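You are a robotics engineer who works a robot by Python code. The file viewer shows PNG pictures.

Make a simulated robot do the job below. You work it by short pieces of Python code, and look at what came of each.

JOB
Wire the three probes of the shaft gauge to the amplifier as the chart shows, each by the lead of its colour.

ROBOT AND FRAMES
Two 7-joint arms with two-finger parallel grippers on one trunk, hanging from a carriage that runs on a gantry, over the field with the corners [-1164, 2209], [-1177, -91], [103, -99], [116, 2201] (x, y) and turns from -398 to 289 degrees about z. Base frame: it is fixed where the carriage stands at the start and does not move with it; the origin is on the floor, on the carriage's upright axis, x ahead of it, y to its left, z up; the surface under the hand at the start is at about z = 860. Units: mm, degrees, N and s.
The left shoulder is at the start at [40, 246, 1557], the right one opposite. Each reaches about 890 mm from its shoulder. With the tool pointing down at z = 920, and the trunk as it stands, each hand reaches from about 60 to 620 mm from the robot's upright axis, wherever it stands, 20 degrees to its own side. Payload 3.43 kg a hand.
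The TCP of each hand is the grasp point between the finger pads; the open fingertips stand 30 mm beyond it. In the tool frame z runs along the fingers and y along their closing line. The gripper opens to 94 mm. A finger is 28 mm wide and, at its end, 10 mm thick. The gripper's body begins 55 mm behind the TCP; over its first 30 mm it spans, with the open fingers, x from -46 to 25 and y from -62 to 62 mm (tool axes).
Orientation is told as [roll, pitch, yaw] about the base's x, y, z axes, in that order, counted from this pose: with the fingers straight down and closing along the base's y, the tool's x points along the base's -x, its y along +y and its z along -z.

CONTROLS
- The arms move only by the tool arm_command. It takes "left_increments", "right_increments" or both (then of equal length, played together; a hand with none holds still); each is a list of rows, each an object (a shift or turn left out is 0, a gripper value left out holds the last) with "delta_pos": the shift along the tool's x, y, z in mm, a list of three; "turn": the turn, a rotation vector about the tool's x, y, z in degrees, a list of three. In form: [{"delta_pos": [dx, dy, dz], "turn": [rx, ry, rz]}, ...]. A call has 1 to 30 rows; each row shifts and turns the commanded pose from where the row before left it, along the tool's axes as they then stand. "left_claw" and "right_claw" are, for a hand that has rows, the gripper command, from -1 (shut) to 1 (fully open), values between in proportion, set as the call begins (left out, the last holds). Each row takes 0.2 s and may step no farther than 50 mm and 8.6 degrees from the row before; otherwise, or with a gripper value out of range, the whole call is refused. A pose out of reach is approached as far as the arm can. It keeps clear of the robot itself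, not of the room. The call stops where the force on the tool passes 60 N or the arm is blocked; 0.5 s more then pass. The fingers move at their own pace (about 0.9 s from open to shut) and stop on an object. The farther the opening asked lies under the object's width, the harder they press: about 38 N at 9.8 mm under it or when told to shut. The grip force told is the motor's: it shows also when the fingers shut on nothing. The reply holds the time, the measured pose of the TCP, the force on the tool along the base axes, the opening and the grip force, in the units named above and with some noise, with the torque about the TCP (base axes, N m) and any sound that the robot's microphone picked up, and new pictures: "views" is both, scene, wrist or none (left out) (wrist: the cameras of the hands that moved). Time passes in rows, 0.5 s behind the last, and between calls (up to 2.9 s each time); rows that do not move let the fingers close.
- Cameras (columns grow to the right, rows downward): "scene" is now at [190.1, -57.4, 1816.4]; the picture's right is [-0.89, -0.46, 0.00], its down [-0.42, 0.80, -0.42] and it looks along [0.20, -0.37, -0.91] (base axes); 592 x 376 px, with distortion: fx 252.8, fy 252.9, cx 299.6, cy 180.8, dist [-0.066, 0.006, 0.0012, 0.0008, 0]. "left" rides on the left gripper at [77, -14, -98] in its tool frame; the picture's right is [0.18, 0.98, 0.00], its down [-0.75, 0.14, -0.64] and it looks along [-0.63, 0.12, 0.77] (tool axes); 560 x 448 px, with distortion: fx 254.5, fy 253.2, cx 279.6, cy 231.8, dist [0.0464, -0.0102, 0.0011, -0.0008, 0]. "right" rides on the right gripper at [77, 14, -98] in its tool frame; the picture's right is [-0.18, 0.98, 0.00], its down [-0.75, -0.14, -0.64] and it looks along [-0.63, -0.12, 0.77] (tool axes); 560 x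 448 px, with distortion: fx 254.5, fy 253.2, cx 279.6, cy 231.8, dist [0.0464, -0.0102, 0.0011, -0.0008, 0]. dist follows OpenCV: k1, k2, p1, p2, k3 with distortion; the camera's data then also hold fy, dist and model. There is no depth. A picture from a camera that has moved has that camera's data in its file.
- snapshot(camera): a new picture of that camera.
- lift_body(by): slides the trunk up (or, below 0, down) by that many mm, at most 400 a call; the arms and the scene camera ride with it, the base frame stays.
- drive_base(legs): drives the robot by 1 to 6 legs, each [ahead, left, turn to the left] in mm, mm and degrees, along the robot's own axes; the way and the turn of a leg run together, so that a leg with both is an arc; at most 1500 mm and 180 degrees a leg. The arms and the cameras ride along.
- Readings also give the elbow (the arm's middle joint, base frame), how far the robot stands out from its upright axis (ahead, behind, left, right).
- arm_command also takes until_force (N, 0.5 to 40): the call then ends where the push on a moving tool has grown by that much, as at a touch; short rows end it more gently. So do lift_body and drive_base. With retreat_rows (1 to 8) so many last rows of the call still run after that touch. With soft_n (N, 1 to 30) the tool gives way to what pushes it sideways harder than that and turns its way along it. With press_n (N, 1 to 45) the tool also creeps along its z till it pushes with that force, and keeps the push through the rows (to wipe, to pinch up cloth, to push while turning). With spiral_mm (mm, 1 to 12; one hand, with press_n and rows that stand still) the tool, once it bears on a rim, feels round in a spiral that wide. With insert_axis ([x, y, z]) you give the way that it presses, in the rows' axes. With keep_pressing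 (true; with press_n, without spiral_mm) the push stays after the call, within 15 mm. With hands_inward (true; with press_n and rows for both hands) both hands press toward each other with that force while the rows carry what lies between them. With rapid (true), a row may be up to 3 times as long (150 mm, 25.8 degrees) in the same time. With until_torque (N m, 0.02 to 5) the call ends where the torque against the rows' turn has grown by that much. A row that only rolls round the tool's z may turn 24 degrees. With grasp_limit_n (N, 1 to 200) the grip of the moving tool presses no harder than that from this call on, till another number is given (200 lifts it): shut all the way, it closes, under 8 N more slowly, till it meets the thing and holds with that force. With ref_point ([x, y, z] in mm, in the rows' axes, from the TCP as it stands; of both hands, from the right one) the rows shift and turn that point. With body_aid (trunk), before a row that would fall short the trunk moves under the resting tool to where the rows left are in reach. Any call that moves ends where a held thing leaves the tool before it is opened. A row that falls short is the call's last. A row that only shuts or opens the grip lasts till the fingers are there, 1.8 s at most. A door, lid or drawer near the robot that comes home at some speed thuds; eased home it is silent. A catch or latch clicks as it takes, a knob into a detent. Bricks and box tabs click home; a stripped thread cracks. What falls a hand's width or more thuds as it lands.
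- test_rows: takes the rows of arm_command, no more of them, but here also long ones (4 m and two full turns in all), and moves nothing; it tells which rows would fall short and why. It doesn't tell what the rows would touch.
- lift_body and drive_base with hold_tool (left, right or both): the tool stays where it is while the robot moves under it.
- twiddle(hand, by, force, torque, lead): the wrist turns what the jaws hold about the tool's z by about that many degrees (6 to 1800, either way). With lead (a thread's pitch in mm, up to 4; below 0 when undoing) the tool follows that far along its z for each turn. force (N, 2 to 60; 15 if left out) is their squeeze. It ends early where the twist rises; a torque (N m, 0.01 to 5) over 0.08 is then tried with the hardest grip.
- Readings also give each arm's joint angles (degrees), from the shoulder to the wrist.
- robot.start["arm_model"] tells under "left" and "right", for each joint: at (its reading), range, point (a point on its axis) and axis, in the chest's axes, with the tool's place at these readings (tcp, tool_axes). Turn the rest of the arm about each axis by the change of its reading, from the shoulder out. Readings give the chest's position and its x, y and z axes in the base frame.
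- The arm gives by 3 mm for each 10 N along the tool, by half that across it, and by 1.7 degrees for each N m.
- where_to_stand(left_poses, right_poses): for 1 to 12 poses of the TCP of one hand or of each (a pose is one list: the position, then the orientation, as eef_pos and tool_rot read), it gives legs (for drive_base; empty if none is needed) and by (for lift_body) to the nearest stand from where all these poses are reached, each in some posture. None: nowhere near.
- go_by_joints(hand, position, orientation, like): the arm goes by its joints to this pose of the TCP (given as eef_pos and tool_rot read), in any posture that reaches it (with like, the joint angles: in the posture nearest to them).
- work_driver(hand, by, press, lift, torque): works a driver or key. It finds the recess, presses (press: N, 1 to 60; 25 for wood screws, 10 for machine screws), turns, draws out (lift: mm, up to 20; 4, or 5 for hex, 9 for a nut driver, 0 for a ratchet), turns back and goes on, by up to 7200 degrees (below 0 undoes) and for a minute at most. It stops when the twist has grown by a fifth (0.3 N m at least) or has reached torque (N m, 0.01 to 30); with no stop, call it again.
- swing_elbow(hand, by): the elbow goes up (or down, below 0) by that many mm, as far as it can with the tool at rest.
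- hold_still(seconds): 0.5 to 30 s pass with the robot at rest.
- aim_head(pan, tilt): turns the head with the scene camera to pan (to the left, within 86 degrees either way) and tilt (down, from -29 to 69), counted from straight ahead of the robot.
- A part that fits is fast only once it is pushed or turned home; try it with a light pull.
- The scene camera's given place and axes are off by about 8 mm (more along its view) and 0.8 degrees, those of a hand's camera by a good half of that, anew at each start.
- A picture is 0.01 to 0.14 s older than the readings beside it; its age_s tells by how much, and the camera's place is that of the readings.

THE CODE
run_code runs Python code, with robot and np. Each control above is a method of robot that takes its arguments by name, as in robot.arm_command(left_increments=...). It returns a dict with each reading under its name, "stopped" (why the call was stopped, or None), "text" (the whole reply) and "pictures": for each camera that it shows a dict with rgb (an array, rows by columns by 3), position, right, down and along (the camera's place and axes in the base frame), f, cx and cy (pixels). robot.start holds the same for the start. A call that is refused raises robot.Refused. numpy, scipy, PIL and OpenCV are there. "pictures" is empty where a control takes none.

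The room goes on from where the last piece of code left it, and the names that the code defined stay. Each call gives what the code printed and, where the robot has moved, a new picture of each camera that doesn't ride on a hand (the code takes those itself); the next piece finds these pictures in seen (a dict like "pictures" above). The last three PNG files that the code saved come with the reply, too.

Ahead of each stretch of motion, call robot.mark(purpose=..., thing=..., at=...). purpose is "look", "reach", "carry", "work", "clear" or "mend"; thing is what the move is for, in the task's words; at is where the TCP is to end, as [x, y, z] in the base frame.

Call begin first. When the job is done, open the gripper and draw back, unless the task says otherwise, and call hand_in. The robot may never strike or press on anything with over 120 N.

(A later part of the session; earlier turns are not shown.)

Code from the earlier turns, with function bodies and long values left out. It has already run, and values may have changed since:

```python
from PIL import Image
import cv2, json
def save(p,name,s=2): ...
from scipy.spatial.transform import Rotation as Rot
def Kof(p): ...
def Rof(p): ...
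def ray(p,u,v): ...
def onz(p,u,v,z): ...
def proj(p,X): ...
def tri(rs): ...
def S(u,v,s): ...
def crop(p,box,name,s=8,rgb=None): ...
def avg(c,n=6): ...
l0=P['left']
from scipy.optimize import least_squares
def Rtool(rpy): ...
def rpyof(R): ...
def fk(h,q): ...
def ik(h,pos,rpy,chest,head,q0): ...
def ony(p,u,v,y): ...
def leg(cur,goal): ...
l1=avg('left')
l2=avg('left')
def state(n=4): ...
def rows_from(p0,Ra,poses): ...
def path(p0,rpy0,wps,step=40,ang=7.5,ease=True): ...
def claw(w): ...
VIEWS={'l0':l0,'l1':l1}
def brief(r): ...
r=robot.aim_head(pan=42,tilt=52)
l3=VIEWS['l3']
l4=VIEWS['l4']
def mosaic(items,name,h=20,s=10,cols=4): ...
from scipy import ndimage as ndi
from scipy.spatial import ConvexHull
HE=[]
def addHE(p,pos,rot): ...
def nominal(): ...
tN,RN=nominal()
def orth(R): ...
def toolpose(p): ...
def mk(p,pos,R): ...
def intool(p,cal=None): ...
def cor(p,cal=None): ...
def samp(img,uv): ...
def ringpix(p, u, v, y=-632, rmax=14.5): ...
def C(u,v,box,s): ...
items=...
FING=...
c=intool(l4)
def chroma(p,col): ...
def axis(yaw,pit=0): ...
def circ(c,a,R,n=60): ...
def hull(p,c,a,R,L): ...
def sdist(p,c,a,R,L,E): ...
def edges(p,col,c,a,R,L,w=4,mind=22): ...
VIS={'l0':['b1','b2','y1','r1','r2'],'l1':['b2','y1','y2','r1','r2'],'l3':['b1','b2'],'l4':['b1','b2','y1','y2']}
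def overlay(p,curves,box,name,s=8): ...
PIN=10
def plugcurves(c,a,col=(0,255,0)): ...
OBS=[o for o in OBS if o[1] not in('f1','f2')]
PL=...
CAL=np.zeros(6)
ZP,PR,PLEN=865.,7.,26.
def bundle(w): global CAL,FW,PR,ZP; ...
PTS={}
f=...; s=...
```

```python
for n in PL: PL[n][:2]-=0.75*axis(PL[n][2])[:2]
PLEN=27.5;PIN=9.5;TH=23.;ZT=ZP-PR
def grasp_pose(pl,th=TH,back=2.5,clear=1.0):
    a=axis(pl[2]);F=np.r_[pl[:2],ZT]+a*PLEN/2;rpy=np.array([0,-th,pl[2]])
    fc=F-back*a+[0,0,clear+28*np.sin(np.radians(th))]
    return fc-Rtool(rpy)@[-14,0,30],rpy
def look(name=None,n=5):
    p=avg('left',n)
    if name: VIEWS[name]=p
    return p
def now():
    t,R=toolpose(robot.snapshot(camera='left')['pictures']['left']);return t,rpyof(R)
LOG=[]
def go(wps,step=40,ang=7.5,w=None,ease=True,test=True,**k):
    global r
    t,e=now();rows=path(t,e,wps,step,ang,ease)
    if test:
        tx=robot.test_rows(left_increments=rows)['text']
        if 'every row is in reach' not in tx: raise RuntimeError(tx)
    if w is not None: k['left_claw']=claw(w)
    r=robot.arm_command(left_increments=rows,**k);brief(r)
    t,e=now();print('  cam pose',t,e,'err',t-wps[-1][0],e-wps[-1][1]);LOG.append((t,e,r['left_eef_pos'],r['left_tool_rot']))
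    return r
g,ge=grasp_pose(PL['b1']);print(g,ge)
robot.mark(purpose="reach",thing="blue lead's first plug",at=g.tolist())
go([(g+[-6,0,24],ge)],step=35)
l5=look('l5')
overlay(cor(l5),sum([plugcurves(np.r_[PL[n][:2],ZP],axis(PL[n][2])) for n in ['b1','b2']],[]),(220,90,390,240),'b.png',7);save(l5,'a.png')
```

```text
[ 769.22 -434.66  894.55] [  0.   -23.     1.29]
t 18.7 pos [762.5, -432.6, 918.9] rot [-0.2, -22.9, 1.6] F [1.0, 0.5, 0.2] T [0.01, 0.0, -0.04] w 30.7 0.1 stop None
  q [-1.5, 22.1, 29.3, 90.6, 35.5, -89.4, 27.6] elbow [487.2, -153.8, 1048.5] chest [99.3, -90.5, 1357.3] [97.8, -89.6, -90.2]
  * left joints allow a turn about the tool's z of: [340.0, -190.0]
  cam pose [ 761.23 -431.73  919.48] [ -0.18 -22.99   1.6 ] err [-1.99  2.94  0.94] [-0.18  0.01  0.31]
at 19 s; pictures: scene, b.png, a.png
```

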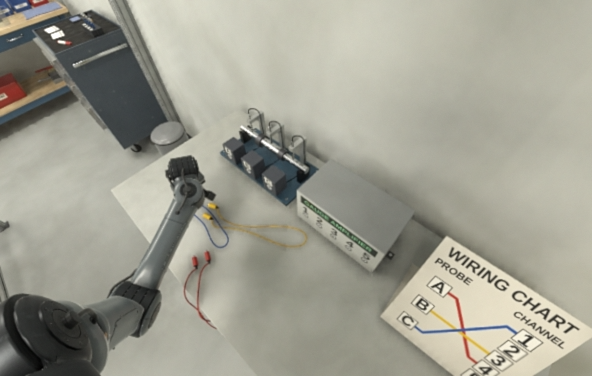

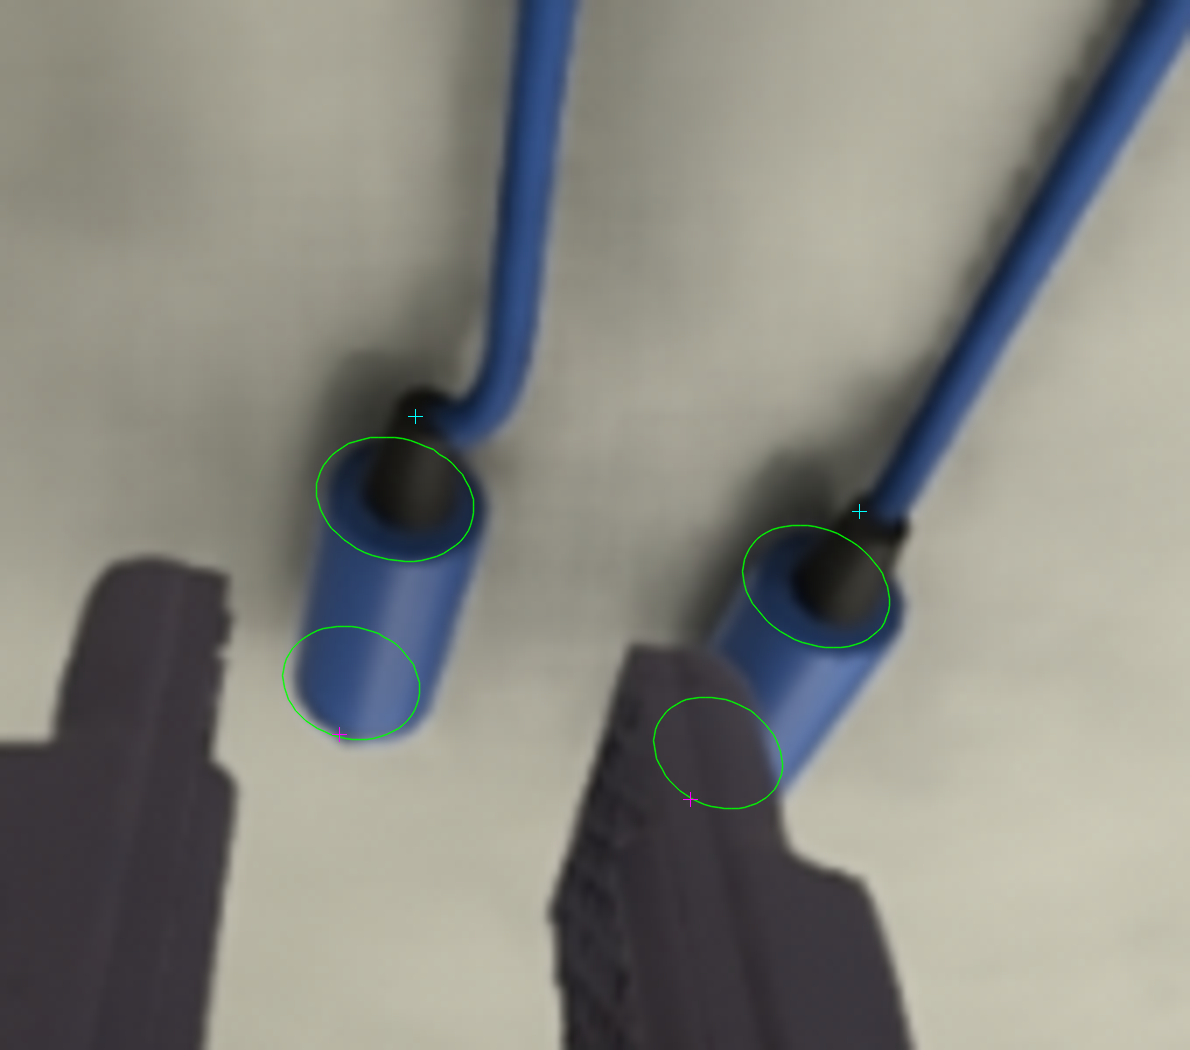

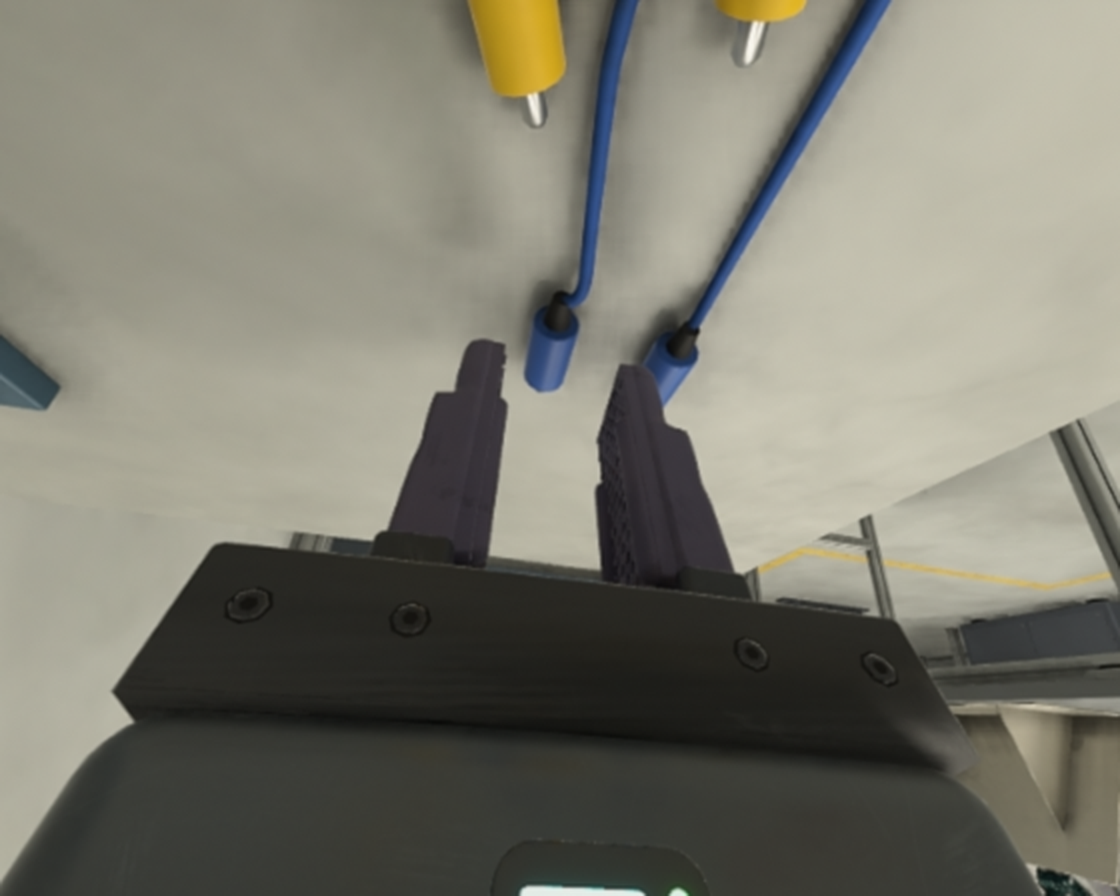

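```python
print(r['right_eef_pos'],r['right_tool_rot'])
q=robot.snapshot(camera='left')['pictures']['left'];print(q['position'],l5['position'],toolpose(q)[0])
l5b=look()
print(np.abs(l5b['rgb'].astype(float)-l5['rgb']).mean(), cv2.phaseCorrelate(l5['rgb'][0:160,200:420].mean(2),l5b['rgb'][0:160,200:420].mean(2)))
addHE(l5,r['left_eef_pos'],r['left_tool_rot'])
for h in HE: print(h[0],Rot.from_matrix(h[1]@RN.T).as_rotvec(degrees=True))
print(robot.test_rows(left_increments=[{'delta_pos':[0,0,1]}]))
```

```text
[-398.9, -410.2, 1008.3] [0.0, -0.1, -90.5]
[ 652.7 -449.5  978.9] [ 652.7 -449.5  978.9] [ 761.23 -431.73  919.48]
2.9758157950680273 ((0.5106507739537989, -0.014635935634146335), 0.982023758644224)
[ 76.5  -13.83 -97.02] [ 0.09  0.   -0.02]
[ 77.88 -15.63 -97.06] [-0.09 -0.13 -0.08]
[ 77.74 -15.53 -97.31] [-0.07  0.04 -0.09]
[ 76.8  -14.45 -98.36] [-0.08  0.09  0.06]
[ 77.   -15.27 -96.54] [ 0.07 -0.    0.06]
[ 76.81 -15.5  -97.01] [ 0.07 -0.    0.06]
[ 78.19 -14.17 -98.12] [-0.02 -0.09 -0.  ]
{'stopped': None, 'text': 'every row is in reach', 'every row is in reach': '', 'pictures': {}}
at 19 s; pictures: scene
```

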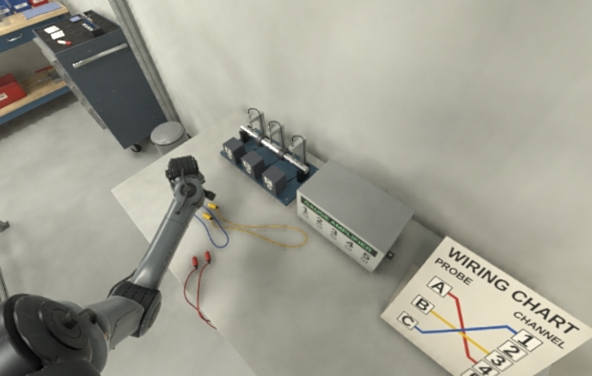

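```python
EEF={'l0':(robot.start['left_eef_pos'],robot.start['left_tool_rot']),'l1':([469.8,-471.3,1219.6],[0,.1,-45]),'l3':([679.9,-430.7,1209.8],[-.1,-24.9,-19.7]),'l4':([676.65,-436.1,1010.85],[-.2,-24.9,-20.6]),'l5':(r['left_eef_pos'],r['left_tool_rot'])}
VIS['l5']=['b1','y2','y1']
def camat(p,t,Rt,cal=None):
    c=intool(p,cal);return mk(p,t+Rt@c['position'],Rt@Rof(c))
DV={}
def basepose(v,lam):
    t,R=toolpose(VIEWS[v]);t2=np.array(EEF[v][0]);R2=Rtool(EEF[v][1])
    return t+lam*(t2-t),Rot.from_rotvec(lam*Rot.from_matrix(R2@R.T).as_rotvec()).as_matrix()@R
def bundle2(w,lam,sp=.3,sr=.05,verb=False,extra=None):
    global CAL,ZP,PR,FW
    vs=list(EEF);B={v:basepose(v,lam) for v in vs}
    def cams(cal,dv): return {v:camat(VIEWS[v],B[v][0]+dv[i][:3],Rot.from_rotvec(dv[i][3:],degrees=True).as_matrix()@B[v][1],cal) for i,v in enumerate(vs)}
    dv0=np.array([DV.get(v,np.zeros(6)) for v in vs]);cs=cams(CAL,dv0)
    E={(v,n):edges(cs[v],n[0],np.r_[PL[n][:2],ZP],axis(PL[n][2]),PR,PLEN,w) for v in VIS for n in VIS[v]}
    names=[n for n in sorted(set(o[1] for o in OBS)) if sum(o[1]==n for o in OBS)>1]
    X0=[tri([ray(cs[v],*uv) for v,m,uv in OBS if m==n])[0] for n in names]
    pn=list(PL);a=10+3*len(pn);b=a+3*len(names)
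    x0=np.r_[CAL,ZP,PR,0.3,14,np.ravel([PL[n] for n in pn]),np.ravel(X0),dv0.ravel()]
    def rob(d): return np.sign(d)*np.sqrt(2*(np.sqrt(1+d*d)-1))
    def f(x,verb=False):
        cal=x[:6];z,R,dw,fw=x[6:10];pl=dict(zip(pn,x[10:a].reshape(-1,3)));X=dict(zip(names,x[a:b].reshape(-1,3)));dv=x[b:].reshape(-1,6)
        cs=cams(cal,dv);res=[cal[:3]/3,cal[3:]/.4,[(fw-14)/.5,dw/.5],dv[:,:3].ravel()/sp,dv[:,3:].ravel()/sr]
        for (v,n),e in E.items():
            if len(e)<8: continue
            d=sdist(cs[v],np.r_[pl[n][:2],z],axis(pl[n][2]),R,PLEN,e);res.append(rob(d/.4)*.4)
            if verb: print(v,n,len(e),round(d.mean(),2),round(d.std(),2),end=' | ')
        for v,n,uv in OBS:
            if n in X:
                d=proj(cs[v],X[n])[0]-uv;res.append(rob(d/(.4 if n=='tc' else .2)))
                if verb: print(v,n,d,end=' | ')
        c=intool(l4,cal)
        for (sx,y),uv in FING:
            d=proj(c,[fw*sx,y*(1+dw/abs(y)),30])[0]-uv;res.append(d/.7)
            if verb: print('F',d,end=' | ')
        if extra: res.append(extra(z,R,X))
        return np.concatenate(res)
    s=least_squares(f,x0,max_nfev=12,x_scale='jac');x=s.x
    CAL=x[:6];ZP,PR,_,FW=x[6:10]
    for i,n in enumerate(pn): PL[n]=x[10+3*i:13+3*i]
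    PTS.update(zip(names,x[a:b].reshape(-1,3)));DV.update(zip(vs,x[b:].reshape(-1,6)))
    if verb: f(x,True);print()
    return s
for lam in (0,1):
    bundle2(7,lam);s=bundle2(3,lam,verb=True)
    print('lam',lam,'cost',s.cost,s.x[:10]);print(DV);print(PL['b1'],PTS)
```

```text
l0 b1 37 -0.09 0.2 | l0 b2 35 -0.09 0.2 | l0 y1 53 -0.01 0.15 | l0 r1 56 -0.08 0.18 | l0 r2 50 -0.09 0.14 | l1 b2 27 -0.17 0.2 | l1 y1 31 -0.19 0.18 | l1 y2 30 -0.22 0.16 | l1 r1 50 -0.06 0.16 | l1 r2 52 0.0 0.12 | l3 b1 53 -0.07 0.2 | l3 b2 55 -0.01 0.22 | l4 b1 51 -0.15 0.15 | l4 b2 54 -0.1 0.22 | l4 y1 116 -0.03 0.17 | l4 y2 96 -0.13 0.18 | l5 b1 93 -0.03 0.16 | l5 y2 116 0.22 0.21 | l5 y1 46 0.01 0.15 | l1 B [-0.02 -0.03] | l1 A [-0.01 -0.2 ] | l3 A [0.11 0.11] | l4 A [-0.11 -0.01] | l4 B [0.   0.01] | l1 tc [-0.37 -0.05] | l3 tc [-0.16  0.33] | l4 tc [ 0.69 -0.05] | F [0.48 0.32] | F [ 0.25 -0.25] | F [-0.45 -0.27] | F [-0.45  0.68] | F [-0.12 -0.05] | F [ 0.02 -0.02] | F [ 0.36 -0.06] | 
lam 0 cost 34.609215640199736 [  3.63   0.61  -2.38  -0.29  -0.06  -0.1  868.18   7.16   0.98  13.95]
{'l0': array([-0.04, -0.11,  0.04, -0.02,  0.01, -0.01]), 'l1': array([ 0.04,  0.06, -0.02,  0.02,  0.01, -0.03]), 'l3': array([ 0.03, -0.23, -0.02, -0.04, -0.01, -0.  ]), 'l4': array([-0.18,  0.69,  0.22,  0.05, -0.01,  0.03]), 'l5': array([ 0.14, -0.41, -0.23, -0.01, -0.02,  0.01])}
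[ 781.53 -433.72    1.98] {'A': array([ 799.27, -632.41,  902.93]), 'B': array([ 689.41, -631.79,  902.56]), 'tc': array([1059.2 , -234.29,  859.66])}
l0 b1 37 -0.12 0.18 | l0 b2 35 -0.13 0.21 | l0 y1 53 -0.02 0.16 | l0 r1 57 -0.11 0.18 | l0 r2 50 -0.12 0.14 | l1 b2 27 -0.17 0.18 | l1 y1 31 -0.17 0.16 | l1 y2 30 -0.24 0.11 | l1 r1 50 -0.07 0.16 | l1 r2 52 -0.01 0.12 | l3 b1 53 -0.11 0.15 | l3 b2 55 -0.07 0.15 | l4 b1 51 -0.06 0.18 | l4 b2 54 -0.04 0.21 | l4 y1 116 -0.03 0.14 | l4 y2 95 -0.11 0.17 | l5 b1 92 -0.01 0.15 | l5 y2 116 0.2 0.19 | l5 y1 47 0.02 0.14 | l1 B [-0.01 -0.01] | l1 A [ 0.11 -0.1 ] | l3 A [-0.08  0.06] | l4 A [-0.01 -0.02] | l4 B [0. 0.] | l1 tc [-0.15 -0.08] | l3 tc [-0.15  0.19] | l4 tc [ 0.26 -0.02] | F [0.33 0.23] | F [ 0.09 -0.32] | F [-0.33 -0.24] | F [-0.44  0.65] | F [ 0.04 -0.05] | F [-0.03 -0.03] | F [ 0.24 -0.11] | 
lam 1 cost 25.538302975722473 [  3.66   0.3   -1.58  -0.4   -0.23  -0.19 866.51   7.2    0.86  13.91]
{'l0': array([ 0.06, -0.09,  0.1 , -0.03, -0.01,  0.01]), 'l1': array([ 0.08,  0.08,  0.02,  0.01, -0.01,  0.  ]), 'l3': array([-0.04,  0.22,  0.06,  0.03, -0.  ,  0.  ]), 'l4': array([-0.04, -0.13,  0.03, -0.01,  0.  , -0.01]), 'l5': array([-0.06, -0.08, -0.2 ,  0.  , -0.01,  0.01])}
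[ 784.1  -434.06    2.09] {'A': array([ 801.02, -632.66,  902.82]), 'B': array([ 690.75, -632.16,  902.35]), 'tc': array([1058.4 , -234.64,  861.1 ])}
at 19 s; pictures: none, as the robot has not moved
```

```python
ZT=860.0
def now(): return np.array(r['left_eef_pos'],float),np.array(r['left_tool_rot'],float)
def look(name=None,n=5):
    p=avg('left',n);t,e=now()
    if name: VIEWS[name]=p;EEF[name]=(t,e)
    return camat(p,t,Rtool(e))
def go(wps,step=40,ang=7.5,w=None,ease=True,test=True,still=0,**k):
    global r
    t,e=now();rows=path(t,e,wps,step,ang,ease)+[{}]*still
    if test:
        tx=robot.test_rows(left_increments=rows)['text']
        if 'every row is in reach' not in tx: raise RuntimeError(tx)
    if w is not None: k['left_claw']=claw(w)
    r=robot.arm_command(left_increments=rows,**k);brief(r)
    t,e=now();print('  err',t-wps[-1][0],e-wps[-1][1])
g,ge=grasp_pose(PL['b1']);print(g,ge)
go([(g,ge)],step=5,until_force=4)
c=look('l6')
overlay(c,sum([plugcurves(np.r_[PL[n][:2],ZP],axis(PL[n][2])) for n in ['b1','b2']],[]),(220,110,390,260),'b.png',7)
```

```text
[ 770.75 -434.55  894.09] [  0.   -23.     2.09]
t 20.5 pos [770.4, -436.9, 894.9] rot [-0.1, -23.0, 2.0] F [0.1, 0.3, 0.3] T [0.0, 0.04, -0.01] w 30.7 0.1 stop None
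  q [1.0, 20.5, 30.9, 85.3, 34.1, -84.6, 27.0] elbow [478.3, -167.9, 1046.4] chest [99.3, -90.5, 1357.3] [97.8, -89.6, -90.2]
  * left joints allow a turn about the tool's z of: [340.0, -280.0]
  err [-0.35 -2.35  0.81] [-0.1   0.   -0.09]
at 21 s; pictures: scene, b.png
```

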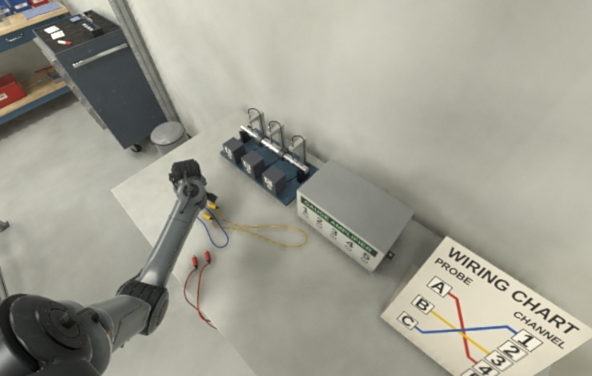

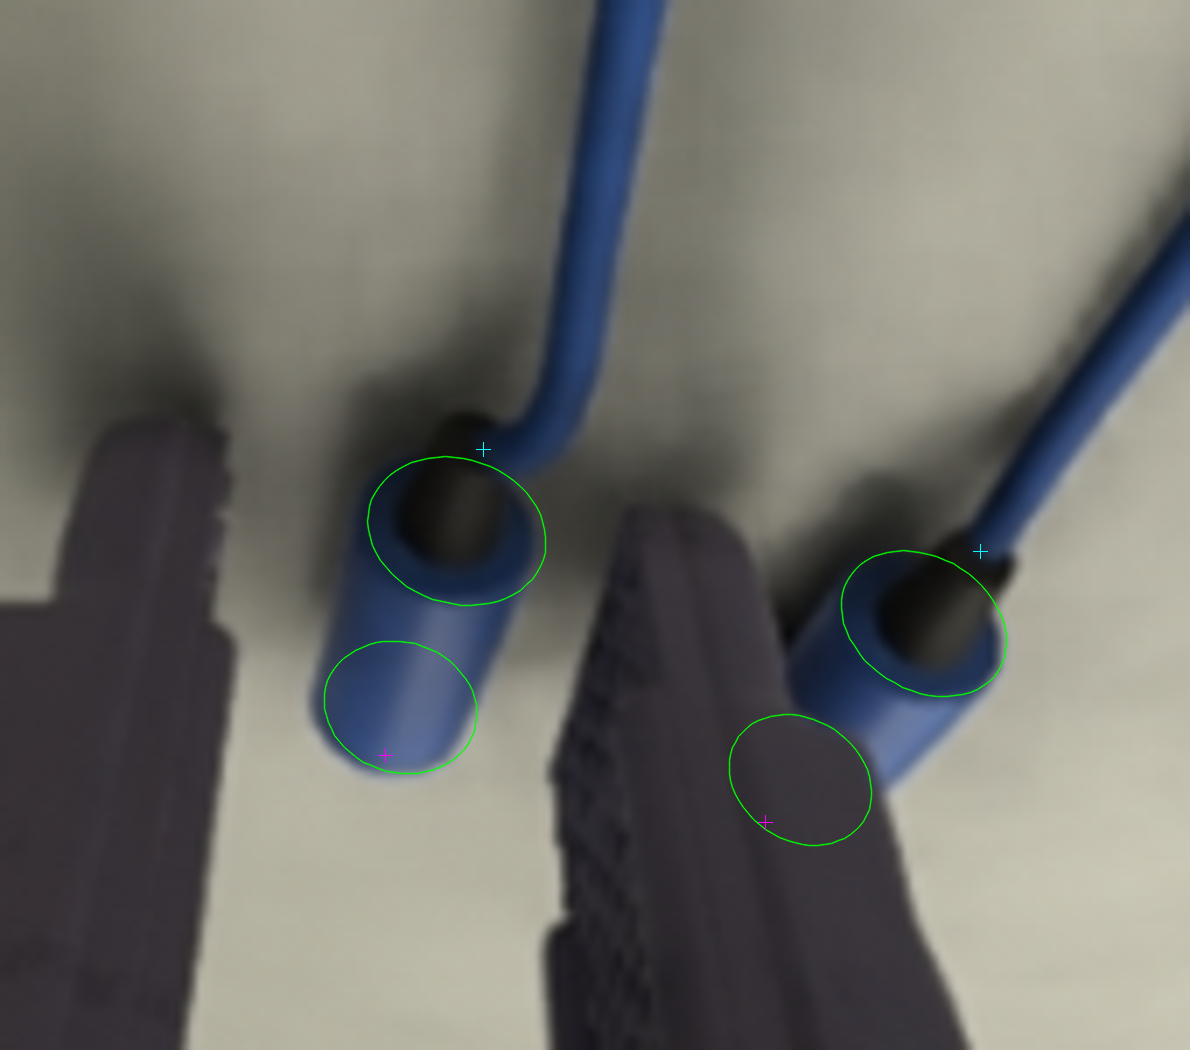

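```python
VIS['l6']=['b1']
t,e=now()
go([(t+[0,1.2,-0.8],e)],w=0,ease=False,still=3)
c=look('g1')
def fitplug(c,col,c0,yaw0,pit0=0,sig=(3,3,.3,5,.5),ws=(7,4,3),verb=True):
    x0=np.r_[c0,yaw0,pit0];x=x0.copy();sig=np.array(sig,float)
    for w in ws:
        E=edges(c,col,x[:3],axis(*x[3:]),PR,PLEN,w,mind=14)
        s=least_squares(lambda x:np.r_[sdist(c,x[:3],axis(*x[3:]),PR,PLEN,E)/.5,(x-x0)/sig],x,loss='soft_l1');x=s.x
    if verb: print('plug',x,'n',len(E),'res',(s.fun[:-5]*.5).mean().round(2),(s.fun[:-5]*.5).std().round(2))
    return x
t,e=now()
x=fitplug(c,'b',np.r_[PL['b1'][0],t[1]+.5,ZP],e[2])
Rt=Rtool(e);print('in tool',Rt.T@(x[:3]-t),Rt.T@axis(*x[3:]))
overlay(c,plugcurves(x[:3],axis(*x[3:])),(230,140,330,250),'b.png',9)
```

```text
t 21.4 pos [771.0, -436.1, 894.2] rot [-0.1, -23.0, 2.0] F [0.4, 0.8, 2.1] T [0.05, -0.02, 0.02] w 13.4 37.8 stop None
  q [0.8, 20.4, 31.0, 85.4, 34.1, -84.6, 27.0] elbow [477.8, -163.5, 1048.6] chest [99.5, -90.4, 1357.3] [97.8, -89.6, -90.2]
  * left_mean force: [-0.41, 0.78, 1.28]
  * left joints allow a turn about the tool's z of: [340.0, -280.0]
  err [ 0.6 -0.4  0.1] [0. 0. 0.]
plug [ 787.02 -435.21  864.4     1.38    1.91] n 70 res -0.38 0.75
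in tool [-3.12  0.39 33.69] [-0.93 -0.01  0.36]
at 21 s; pictures: scene, b.png
```

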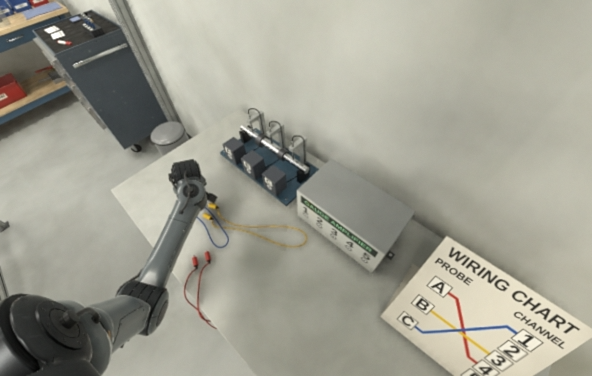

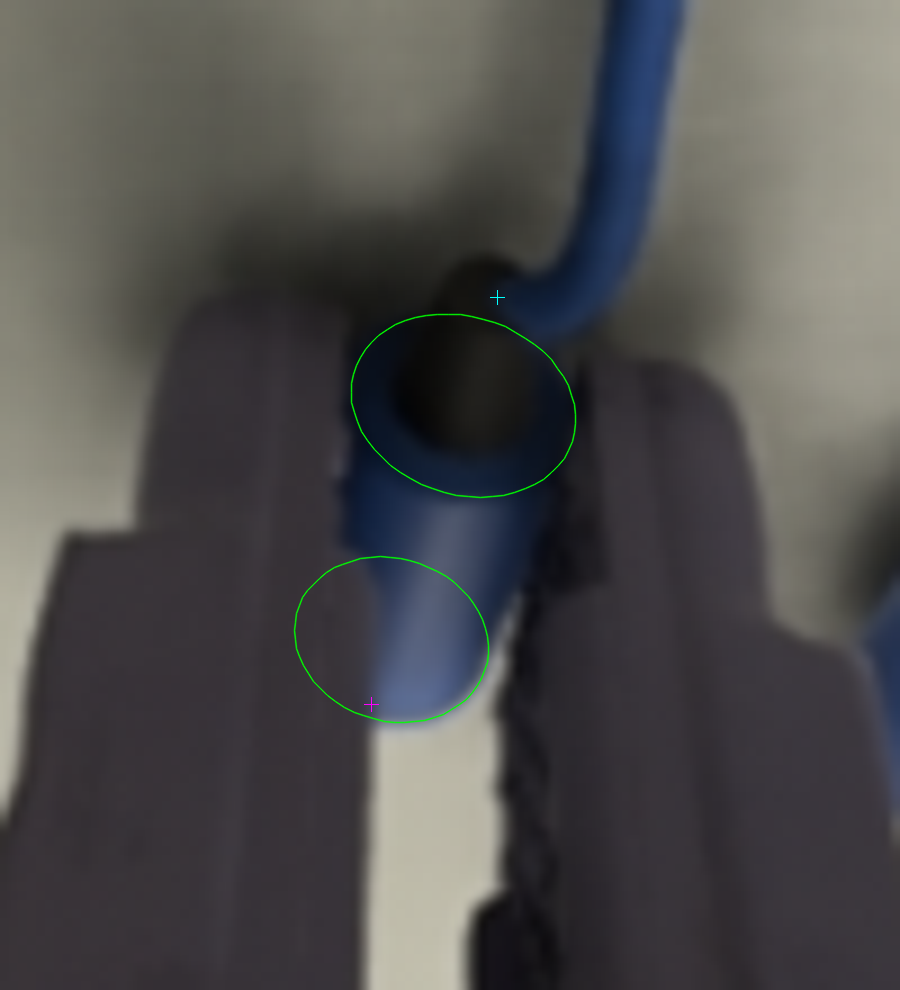

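```python
ct=intool(VIEWS['g1'])
def held(along,t,e,zp=None):
    # plug lying level between the pads, as gripped
    Rt=Rtool(e);a=axis(e[2]);cw=np.r_[t[:2]+a[:2]*along,ZP if zp is None else zp]
    c_=Rt.T@(cw-t);a_=Rt.T@a;c_[1]=0;a_[1]=0;return c_,a_/np.linalg.norm(a_)
HC,HA=held((PL['b1'][:2]-t[:2])@axis(e[2])[:2],t,e);print(HC,HA)
overlay(ct,plugcurves(HC,HA),(230,140,330,250),'a.png',8)
robot.mark(purpose="carry",thing="blue lead's first plug to amplifier channel 1",at=[411,-590,929])
go([([755,-442,955],[0,-23,-3]),([640,-490,995],[0,-23,-45]),([495,-540,970],[0,-23,-90])],step=35,still=1)
c=look('l7');save(c,'c.png')
overlay(intool(c),plugcurves(HC,HA),(230,140,330,250),'b.png',8)
```

```text
[-1.3   0.   30.63] [-0.92  0.    0.39]
t 24.9 pos [495.3, -539.9, 969.5] rot [0.0, -22.8, -90.2] F [-0.1, 0.8, 0.9] T [-0.04, -0.03, 0.01] w 13.4 38.1 stop None
  q [4.9, -10.4, 30.9, 116.0, 4.9, -95.4, -37.0] elbow [298.0, -185.1, 1022.0] chest [99.4, -90.4, 1357.3] [97.9, -89.6, -90.2]
  * left joints allow a turn about the tool's z of: [40.0, -250.0]
  err [ 0.3  0.1 -0.5] [ 0.   0.2 -0.2]
at 25 s; pictures: scene, a.png, c.png, b.png
```

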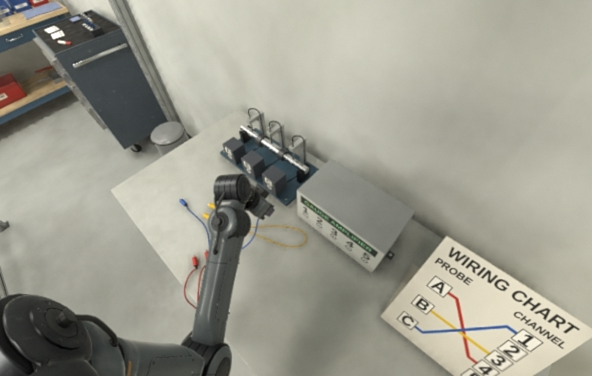

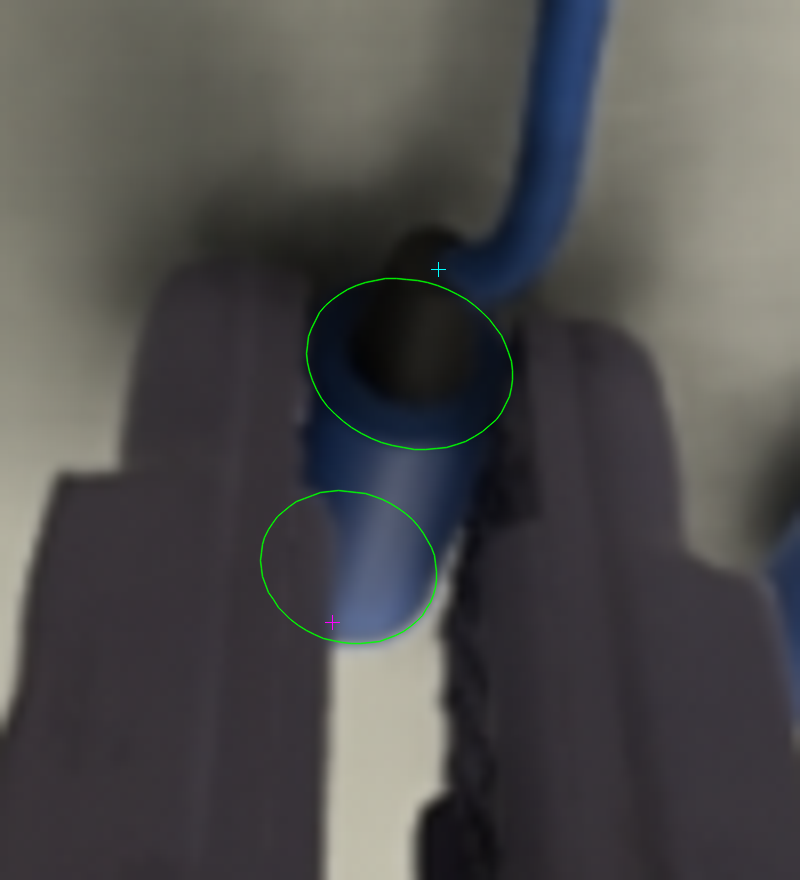

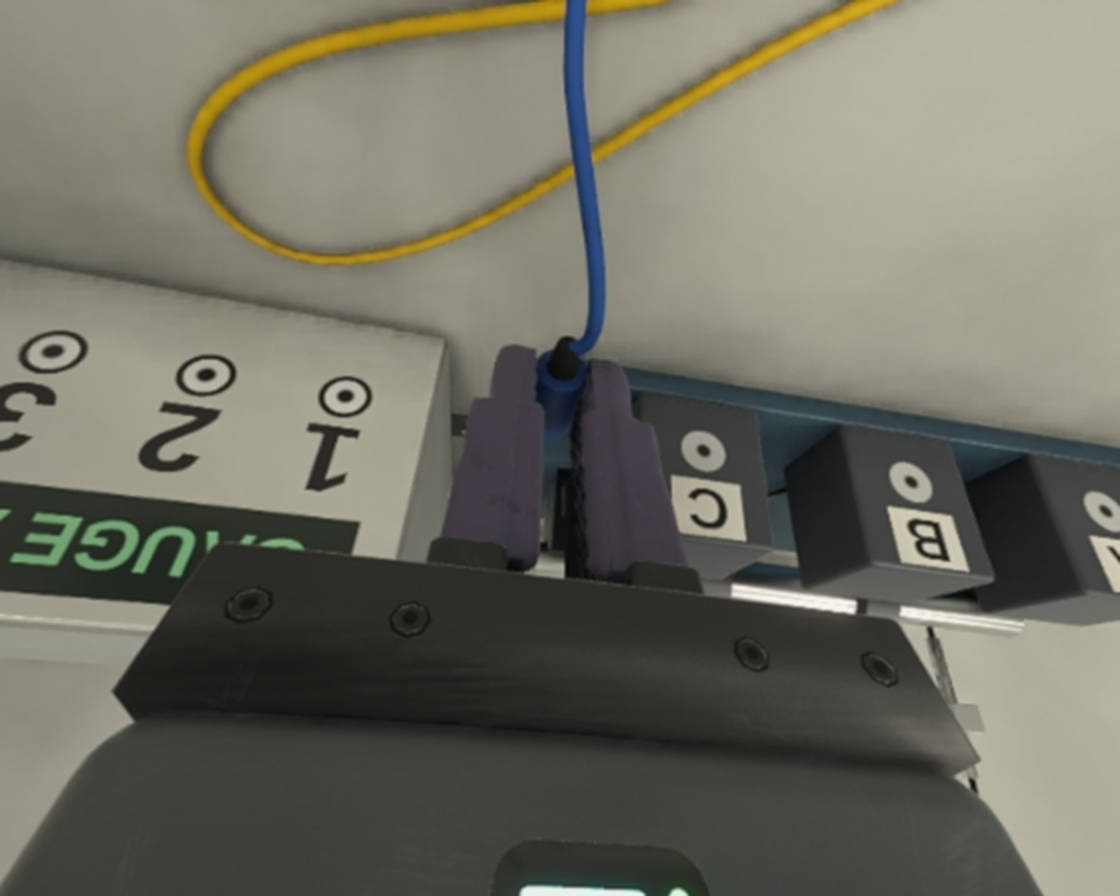

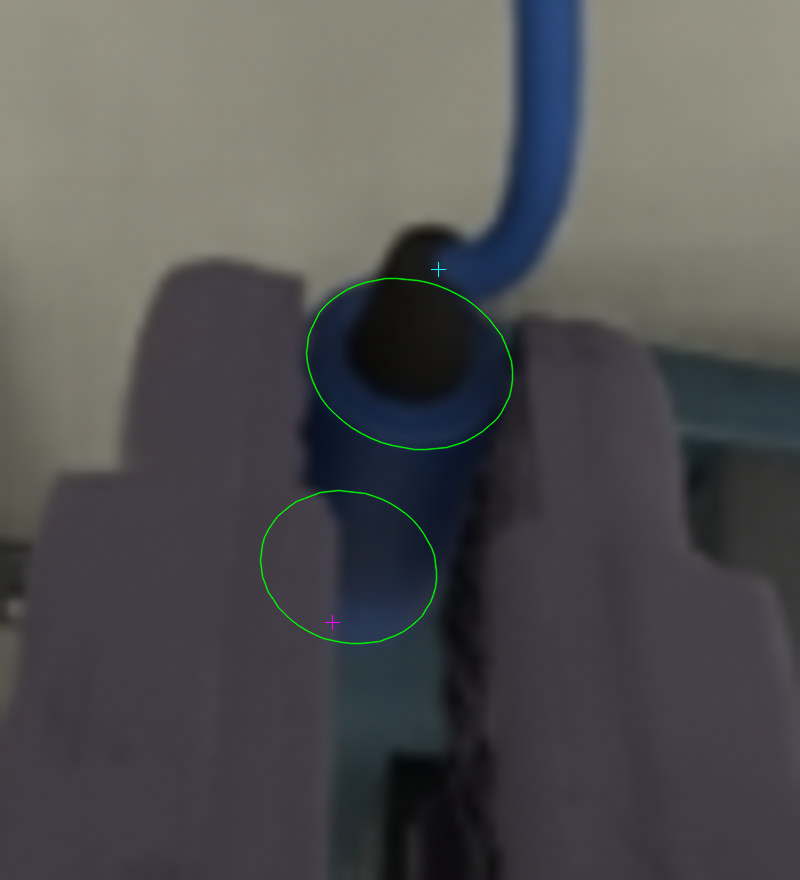

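```python
for n,uv in [('1',(345,397)),('2',(206,374)),('3',(54,351)),('C',(703,451)),('B',(910,482))]:
    w=ringpix(c,*S(*uv,2));OBS.append(('l7',n,w));print(n,w)
w=ringpix(c,*S(1105,510,2),rmax=6);OBS.append(('l7','A',w));print(w)
s=bundle2(3,.9,verb=True);print(s.cost,s.x[:10]);print(DV);print(PL);print(PTS)
def sockcurves(P_): return [(circ(P_,np.array([0,1.,0]),R),(255,0,0)) for R in (3,13)]
cc=camat(c,basepose('l7',.9)[0]+DV['l7'][:3],Rot.from_rotvec(DV['l7'][3:],degrees=True).as_matrix()@basepose('l7',.9)[1])
overlay(cc,sockcurves(PTS['1'])+sockcurves(PTS['2']),(80,165,200,225),'a.png',10)
```

```text
1 [172.31 197.74]
2 [102.8  187.05]
3 [ 26.4  175.35]
C [351.33 224.9 ]
B [455.07 240.52]
[552.44 255.11]
l0 b1 37 -0.09 0.2 | l0 b2 35 -0.1 0.22 | l0 y1 53 -0.04 0.15 | l0 r1 57 -0.1 0.17 | l0 r2 50 -0.11 0.14 | l1 b2 27 -0.19 0.2 | l1 y1 31 -0.19 0.18 | l1 y2 30 -0.24 0.13 | l1 r1 50 -0.08 0.17 | l1 r2 52 -0.02 0.12 | l3 b1 53 -0.12 0.15 | l3 b2 55 -0.07 0.17 | l4 b1 51 -0.07 0.21 | l4 b2 54 -0.05 0.21 | l4 y1 115 -0.05 0.16 | l4 y2 95 -0.12 0.17 | l5 b1 91 -0.04 0.18 | l5 y2 116 0.19 0.19 | l5 y1 47 0.02 0.15 | l6 b1 97 0.05 0.19 | l1 C [-0.07 -0.05] | l1 B [0.02 0.02] | l1 A [ 0.16 -0.12] | l1 1 [-0.01 -0.05] | l1 2 [-0.    0.02] | l1 3 [-0.02  0.1 ] | l3 A [0.03 0.04] | l4 A [0.04 0.01] | l4 B [-0.12  0.08] | l1 tc [-0.25  0.  ] | l3 tc [-0.11  0.19] | l4 tc [ 0.36 -0.05] | l7 1 [0.02 0.02] | l7 2 [-0.01 -0.01] | l7 3 [-0.03 -0.04] | l7 C [0.04 0.01] | l7 B [ 0.06 -0.24] | l7 A [-0.09  0.06] | F [0.46 0.17] | F [ 0.19 -0.41] | F [-0.38 -0.16] | F [-0.48  0.72] | F [-0.02 -0.09] | F [0.03 0.01] | F [ 0.29 -0.09] | 
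33.70458193649443 [  3.8    0.52  -1.97  -0.29  -0.21  -0.19 867.12   7.19   0.93  13.94]
{'l0': array([-0.05, -0.05, -0.  , -0.  ,  0.02,  0.  ]), 'l1': array([ 0.21, -0.01,  0.1 ,  0.  , -0.03,  0.  ]), 'l3': array([ 0.02,  0.19,  0.02,  0.03, -0.01,  0.01]), 'l4': array([-0.06, -0.22,  0.29, -0.04,  0.  , -0.  ]), 'l5': array([-0.06, -0.41, -0.16, -0.01, -0.01,  0.01]), 'l6': array([-0.02,  0.36, -0.02,  0.  ,  0.  ,  0.  ]), 'g1': array([-0., -0.,  0.,  0., -0.,  0.]), 'l7': array([-0.06,  0.15, -0.23,  0.01,  0.02, -0.03])}
{'b1': array([ 783.32, -434.48,    1.93]), 'b2': array([ 784.  , -394.59,    1.37]), 'y1': array([ 672.39, -420.26,   13.57]), 'y2': array([ 692.59, -458.47,   21.64]), 'r1': array([ 556.03, -335.74,  -23.68]), 'r2': array([ 571.89, -299.38,  -24.25])}
{'A': array([ 799.83, -632.34,  904.04]), 'B': array([ 689.92, -632.01,  903.65]), 'tc': array([1058.05, -235.14,  860.69]), '1': array([ 411.37, -629.21,  905.07]), '2': array([ 355.53, -629.06,  904.99]), '3': array([ 299.82, -628.76,  905.03]), 'C': array([ 579.24, -630.97,  904.3 ])}
at 25 s; pictures: a.png
```

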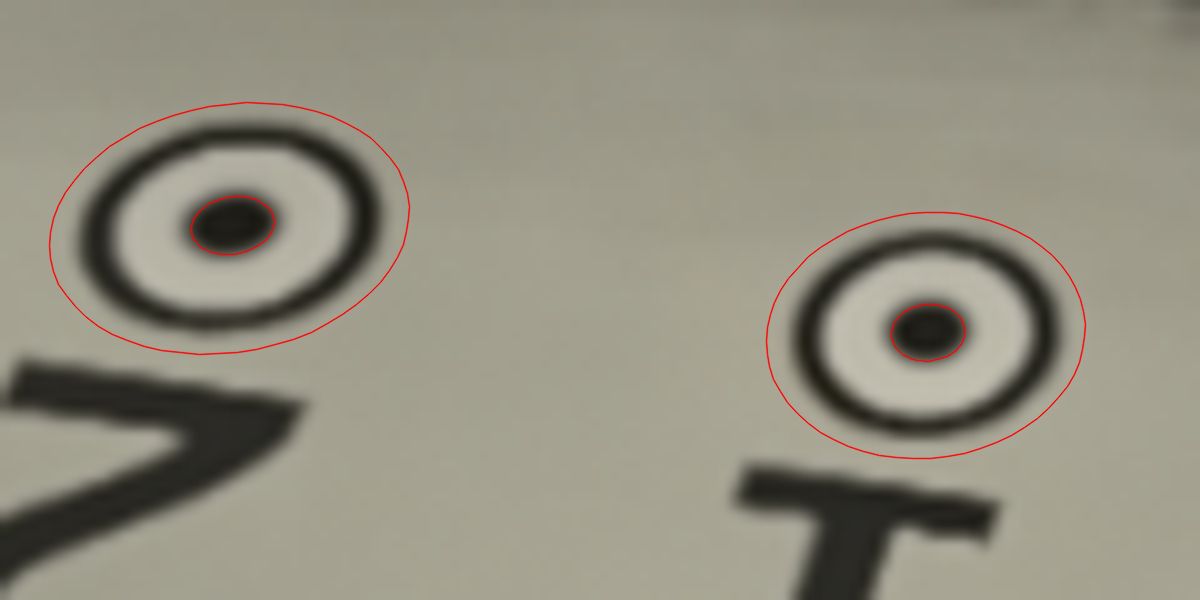

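```python
tg,eg=EEF['g1']
HC,HA=held((PL['b1'][:2]-tg[:2])@axis(eg[2])[:2],tg,eg);print(HC,HA)
YAW=-90.35;NI=axis(YAW)
def ins_pose(P_,gap):
    th=np.degrees(np.arctan2(HA[2],-HA[0]));e=np.array([0,-th,YAW]);tip=HC+HA*(PLEN/2+PIN)
    return P_-gap*NI-Rtool(e)@tip,e
def tipnow():
    t,e=now();return t+Rtool(e)@(HC+HA*(PLEN/2+PIN))
p1,e1=ins_pose(PTS['1'],10);p0,_=ins_pose(PTS['1'],25);print(p1,e1)
go([(p0+[8,0,4],e1),(p1,e1)],step=22,still=1)
c=look('l8');print('tip-sock',tipnow()-PTS['1'])
def sockcurves(P_): return [(circ(P_,NI,R),(255,0,0)) for R in (3.2,10.9)]
def showins(c,n,name='a.png'):
    t,e=now();Rt=Rtool(e)
    overlay(c,sockcurves(PTS[n])+plugcurves(t+Rt@HC,Rt@HA),(235,160,320,265),name,10)
showins(c,'1');overlay(c,sum([sockcurves(PTS[n]) for n in '123C'],[]),(0,0,560,330),'b.png',2)
print(proj(c,PTS['2']),proj(c,PTS['3']),proj(c,PTS['C']))
```

```text
[-0.8   0.   29.76] [-0.92  0.    0.39]
[ 411.65 -583.6   932.15] [  0.   -23.   -90.35]
t 26.5 pos [412.0, -584.1, 931.3] rot [0.0, -22.8, -90.1] F [0.4, 0.3, -0.5] T [0.02, -0.02, 0.01] w 13.4 37.7 stop None
  q [1.7, -5.3, 12.7, 108.6, 8.0, -86.8, -21.4] elbow [319.6, -172.7, 1020.8] chest [99.4, -90.3, 1357.3] [97.8, -89.6, -90.2]
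  * left joints allow a turn about the tool's z of: [230.0, -260.0]
  err [ 0.35 -0.5  -0.85] [0.   0.2  0.25]
tip-sock [ 0.57  9.59 -0.97]
[[186.81 213.24]] [[ 95.76 199.96]] [[480.46 256.11]]
at 26 s; pictures: scene, a.png, b.png
```

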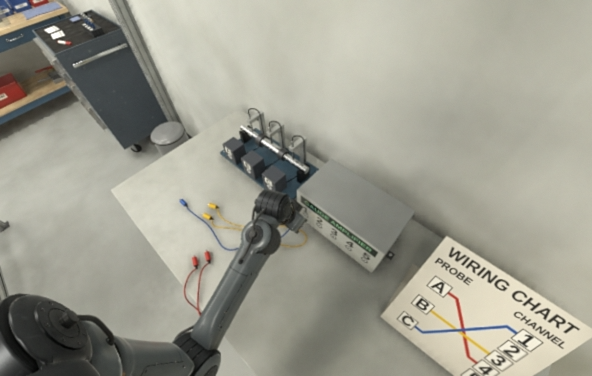

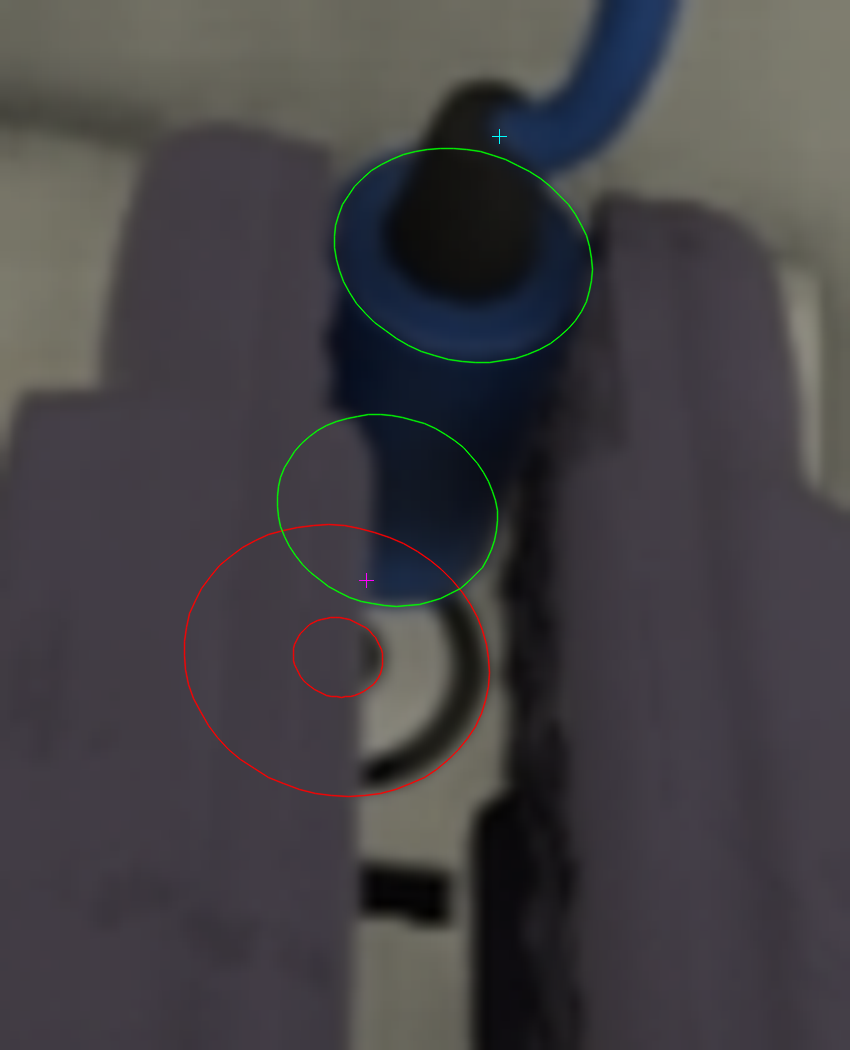

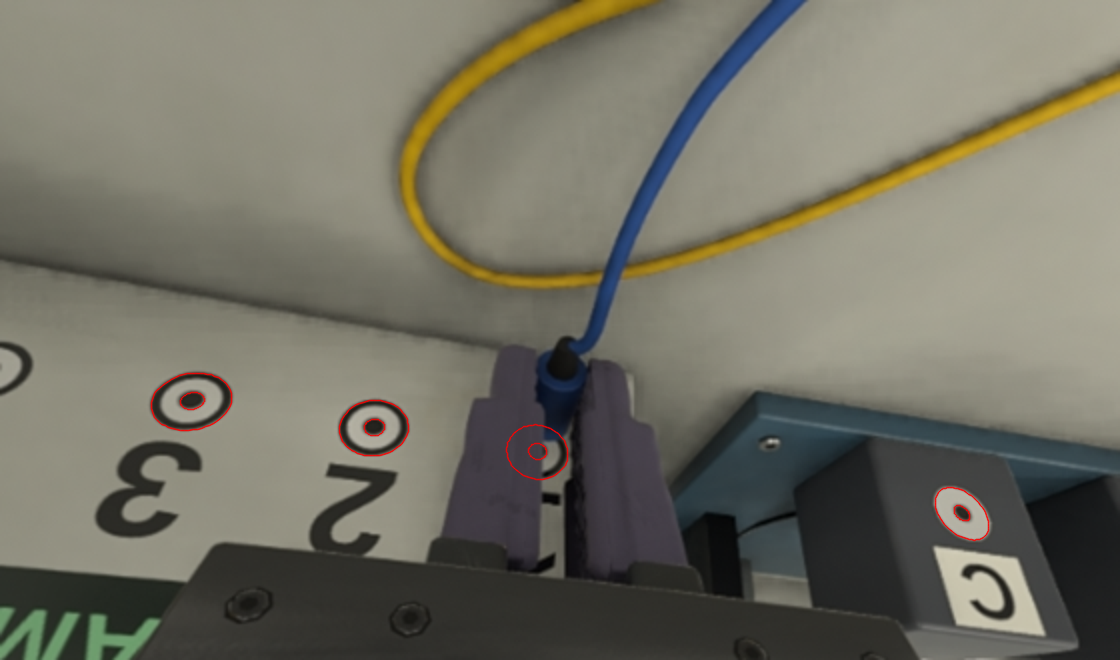

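```python
def shifts(ds,w=None,**k):
    global r
    t,e=now();Rt=Rtool(e)
    if w is not None: k['left_claw']=claw(w)
    r=robot.arm_command(left_increments=[{'delta_pos':[float(x) for x in Rt.T@np.array(d,float)]} for d in ds],**k);brief(r)
for n in '23C': OBS.append(('l8',n,ringpix(c,*proj(c,PTS[n])[0],y=-630)));print(n,OBS[-1][2]-proj(c,PTS[n])[0])
HC=HC+Rtool(e1).T@[0,0,-.5]
robot.mark(purpose="work",thing="push the blue plug into amplifier channel 1",at=ins_pose(PTS['1'],-PIN)[0].tolist())
shifts([NI*4+[-.4,0,1.2],NI*3]+[NI*1.55]*10,until_force=14)
print('tip-sock',tipnow()-PTS['1'])
c=look();showins(c,'1')
```

```text
2 [-0.32 -0.37]
3 [-0.24 -0.39]
C [ 0.32 -0.08]
t 29.4 pos [411.7, -602.2, 932.6] rot [0.1, -22.4, -90.2] F [0.6, 8.9, 2.7] T [0.16, -0.02, 0.03] w 13.4 37.6 stop None
  q [4.9, -4.1, 11.8, 105.0, 8.4, -86.9, -20.4] elbow [324.8, -191.1, 1023.3] chest [98.5, -88.2, 1357.3] [97.9, -89.7, -90.2]
  * left joints allow a turn about the tool's z of: [280.0, -160.0]
  * heard: snap
tip-sock [ 0.27 -8.31 -0.42]
at 29 s; pictures: scene, a.png
```

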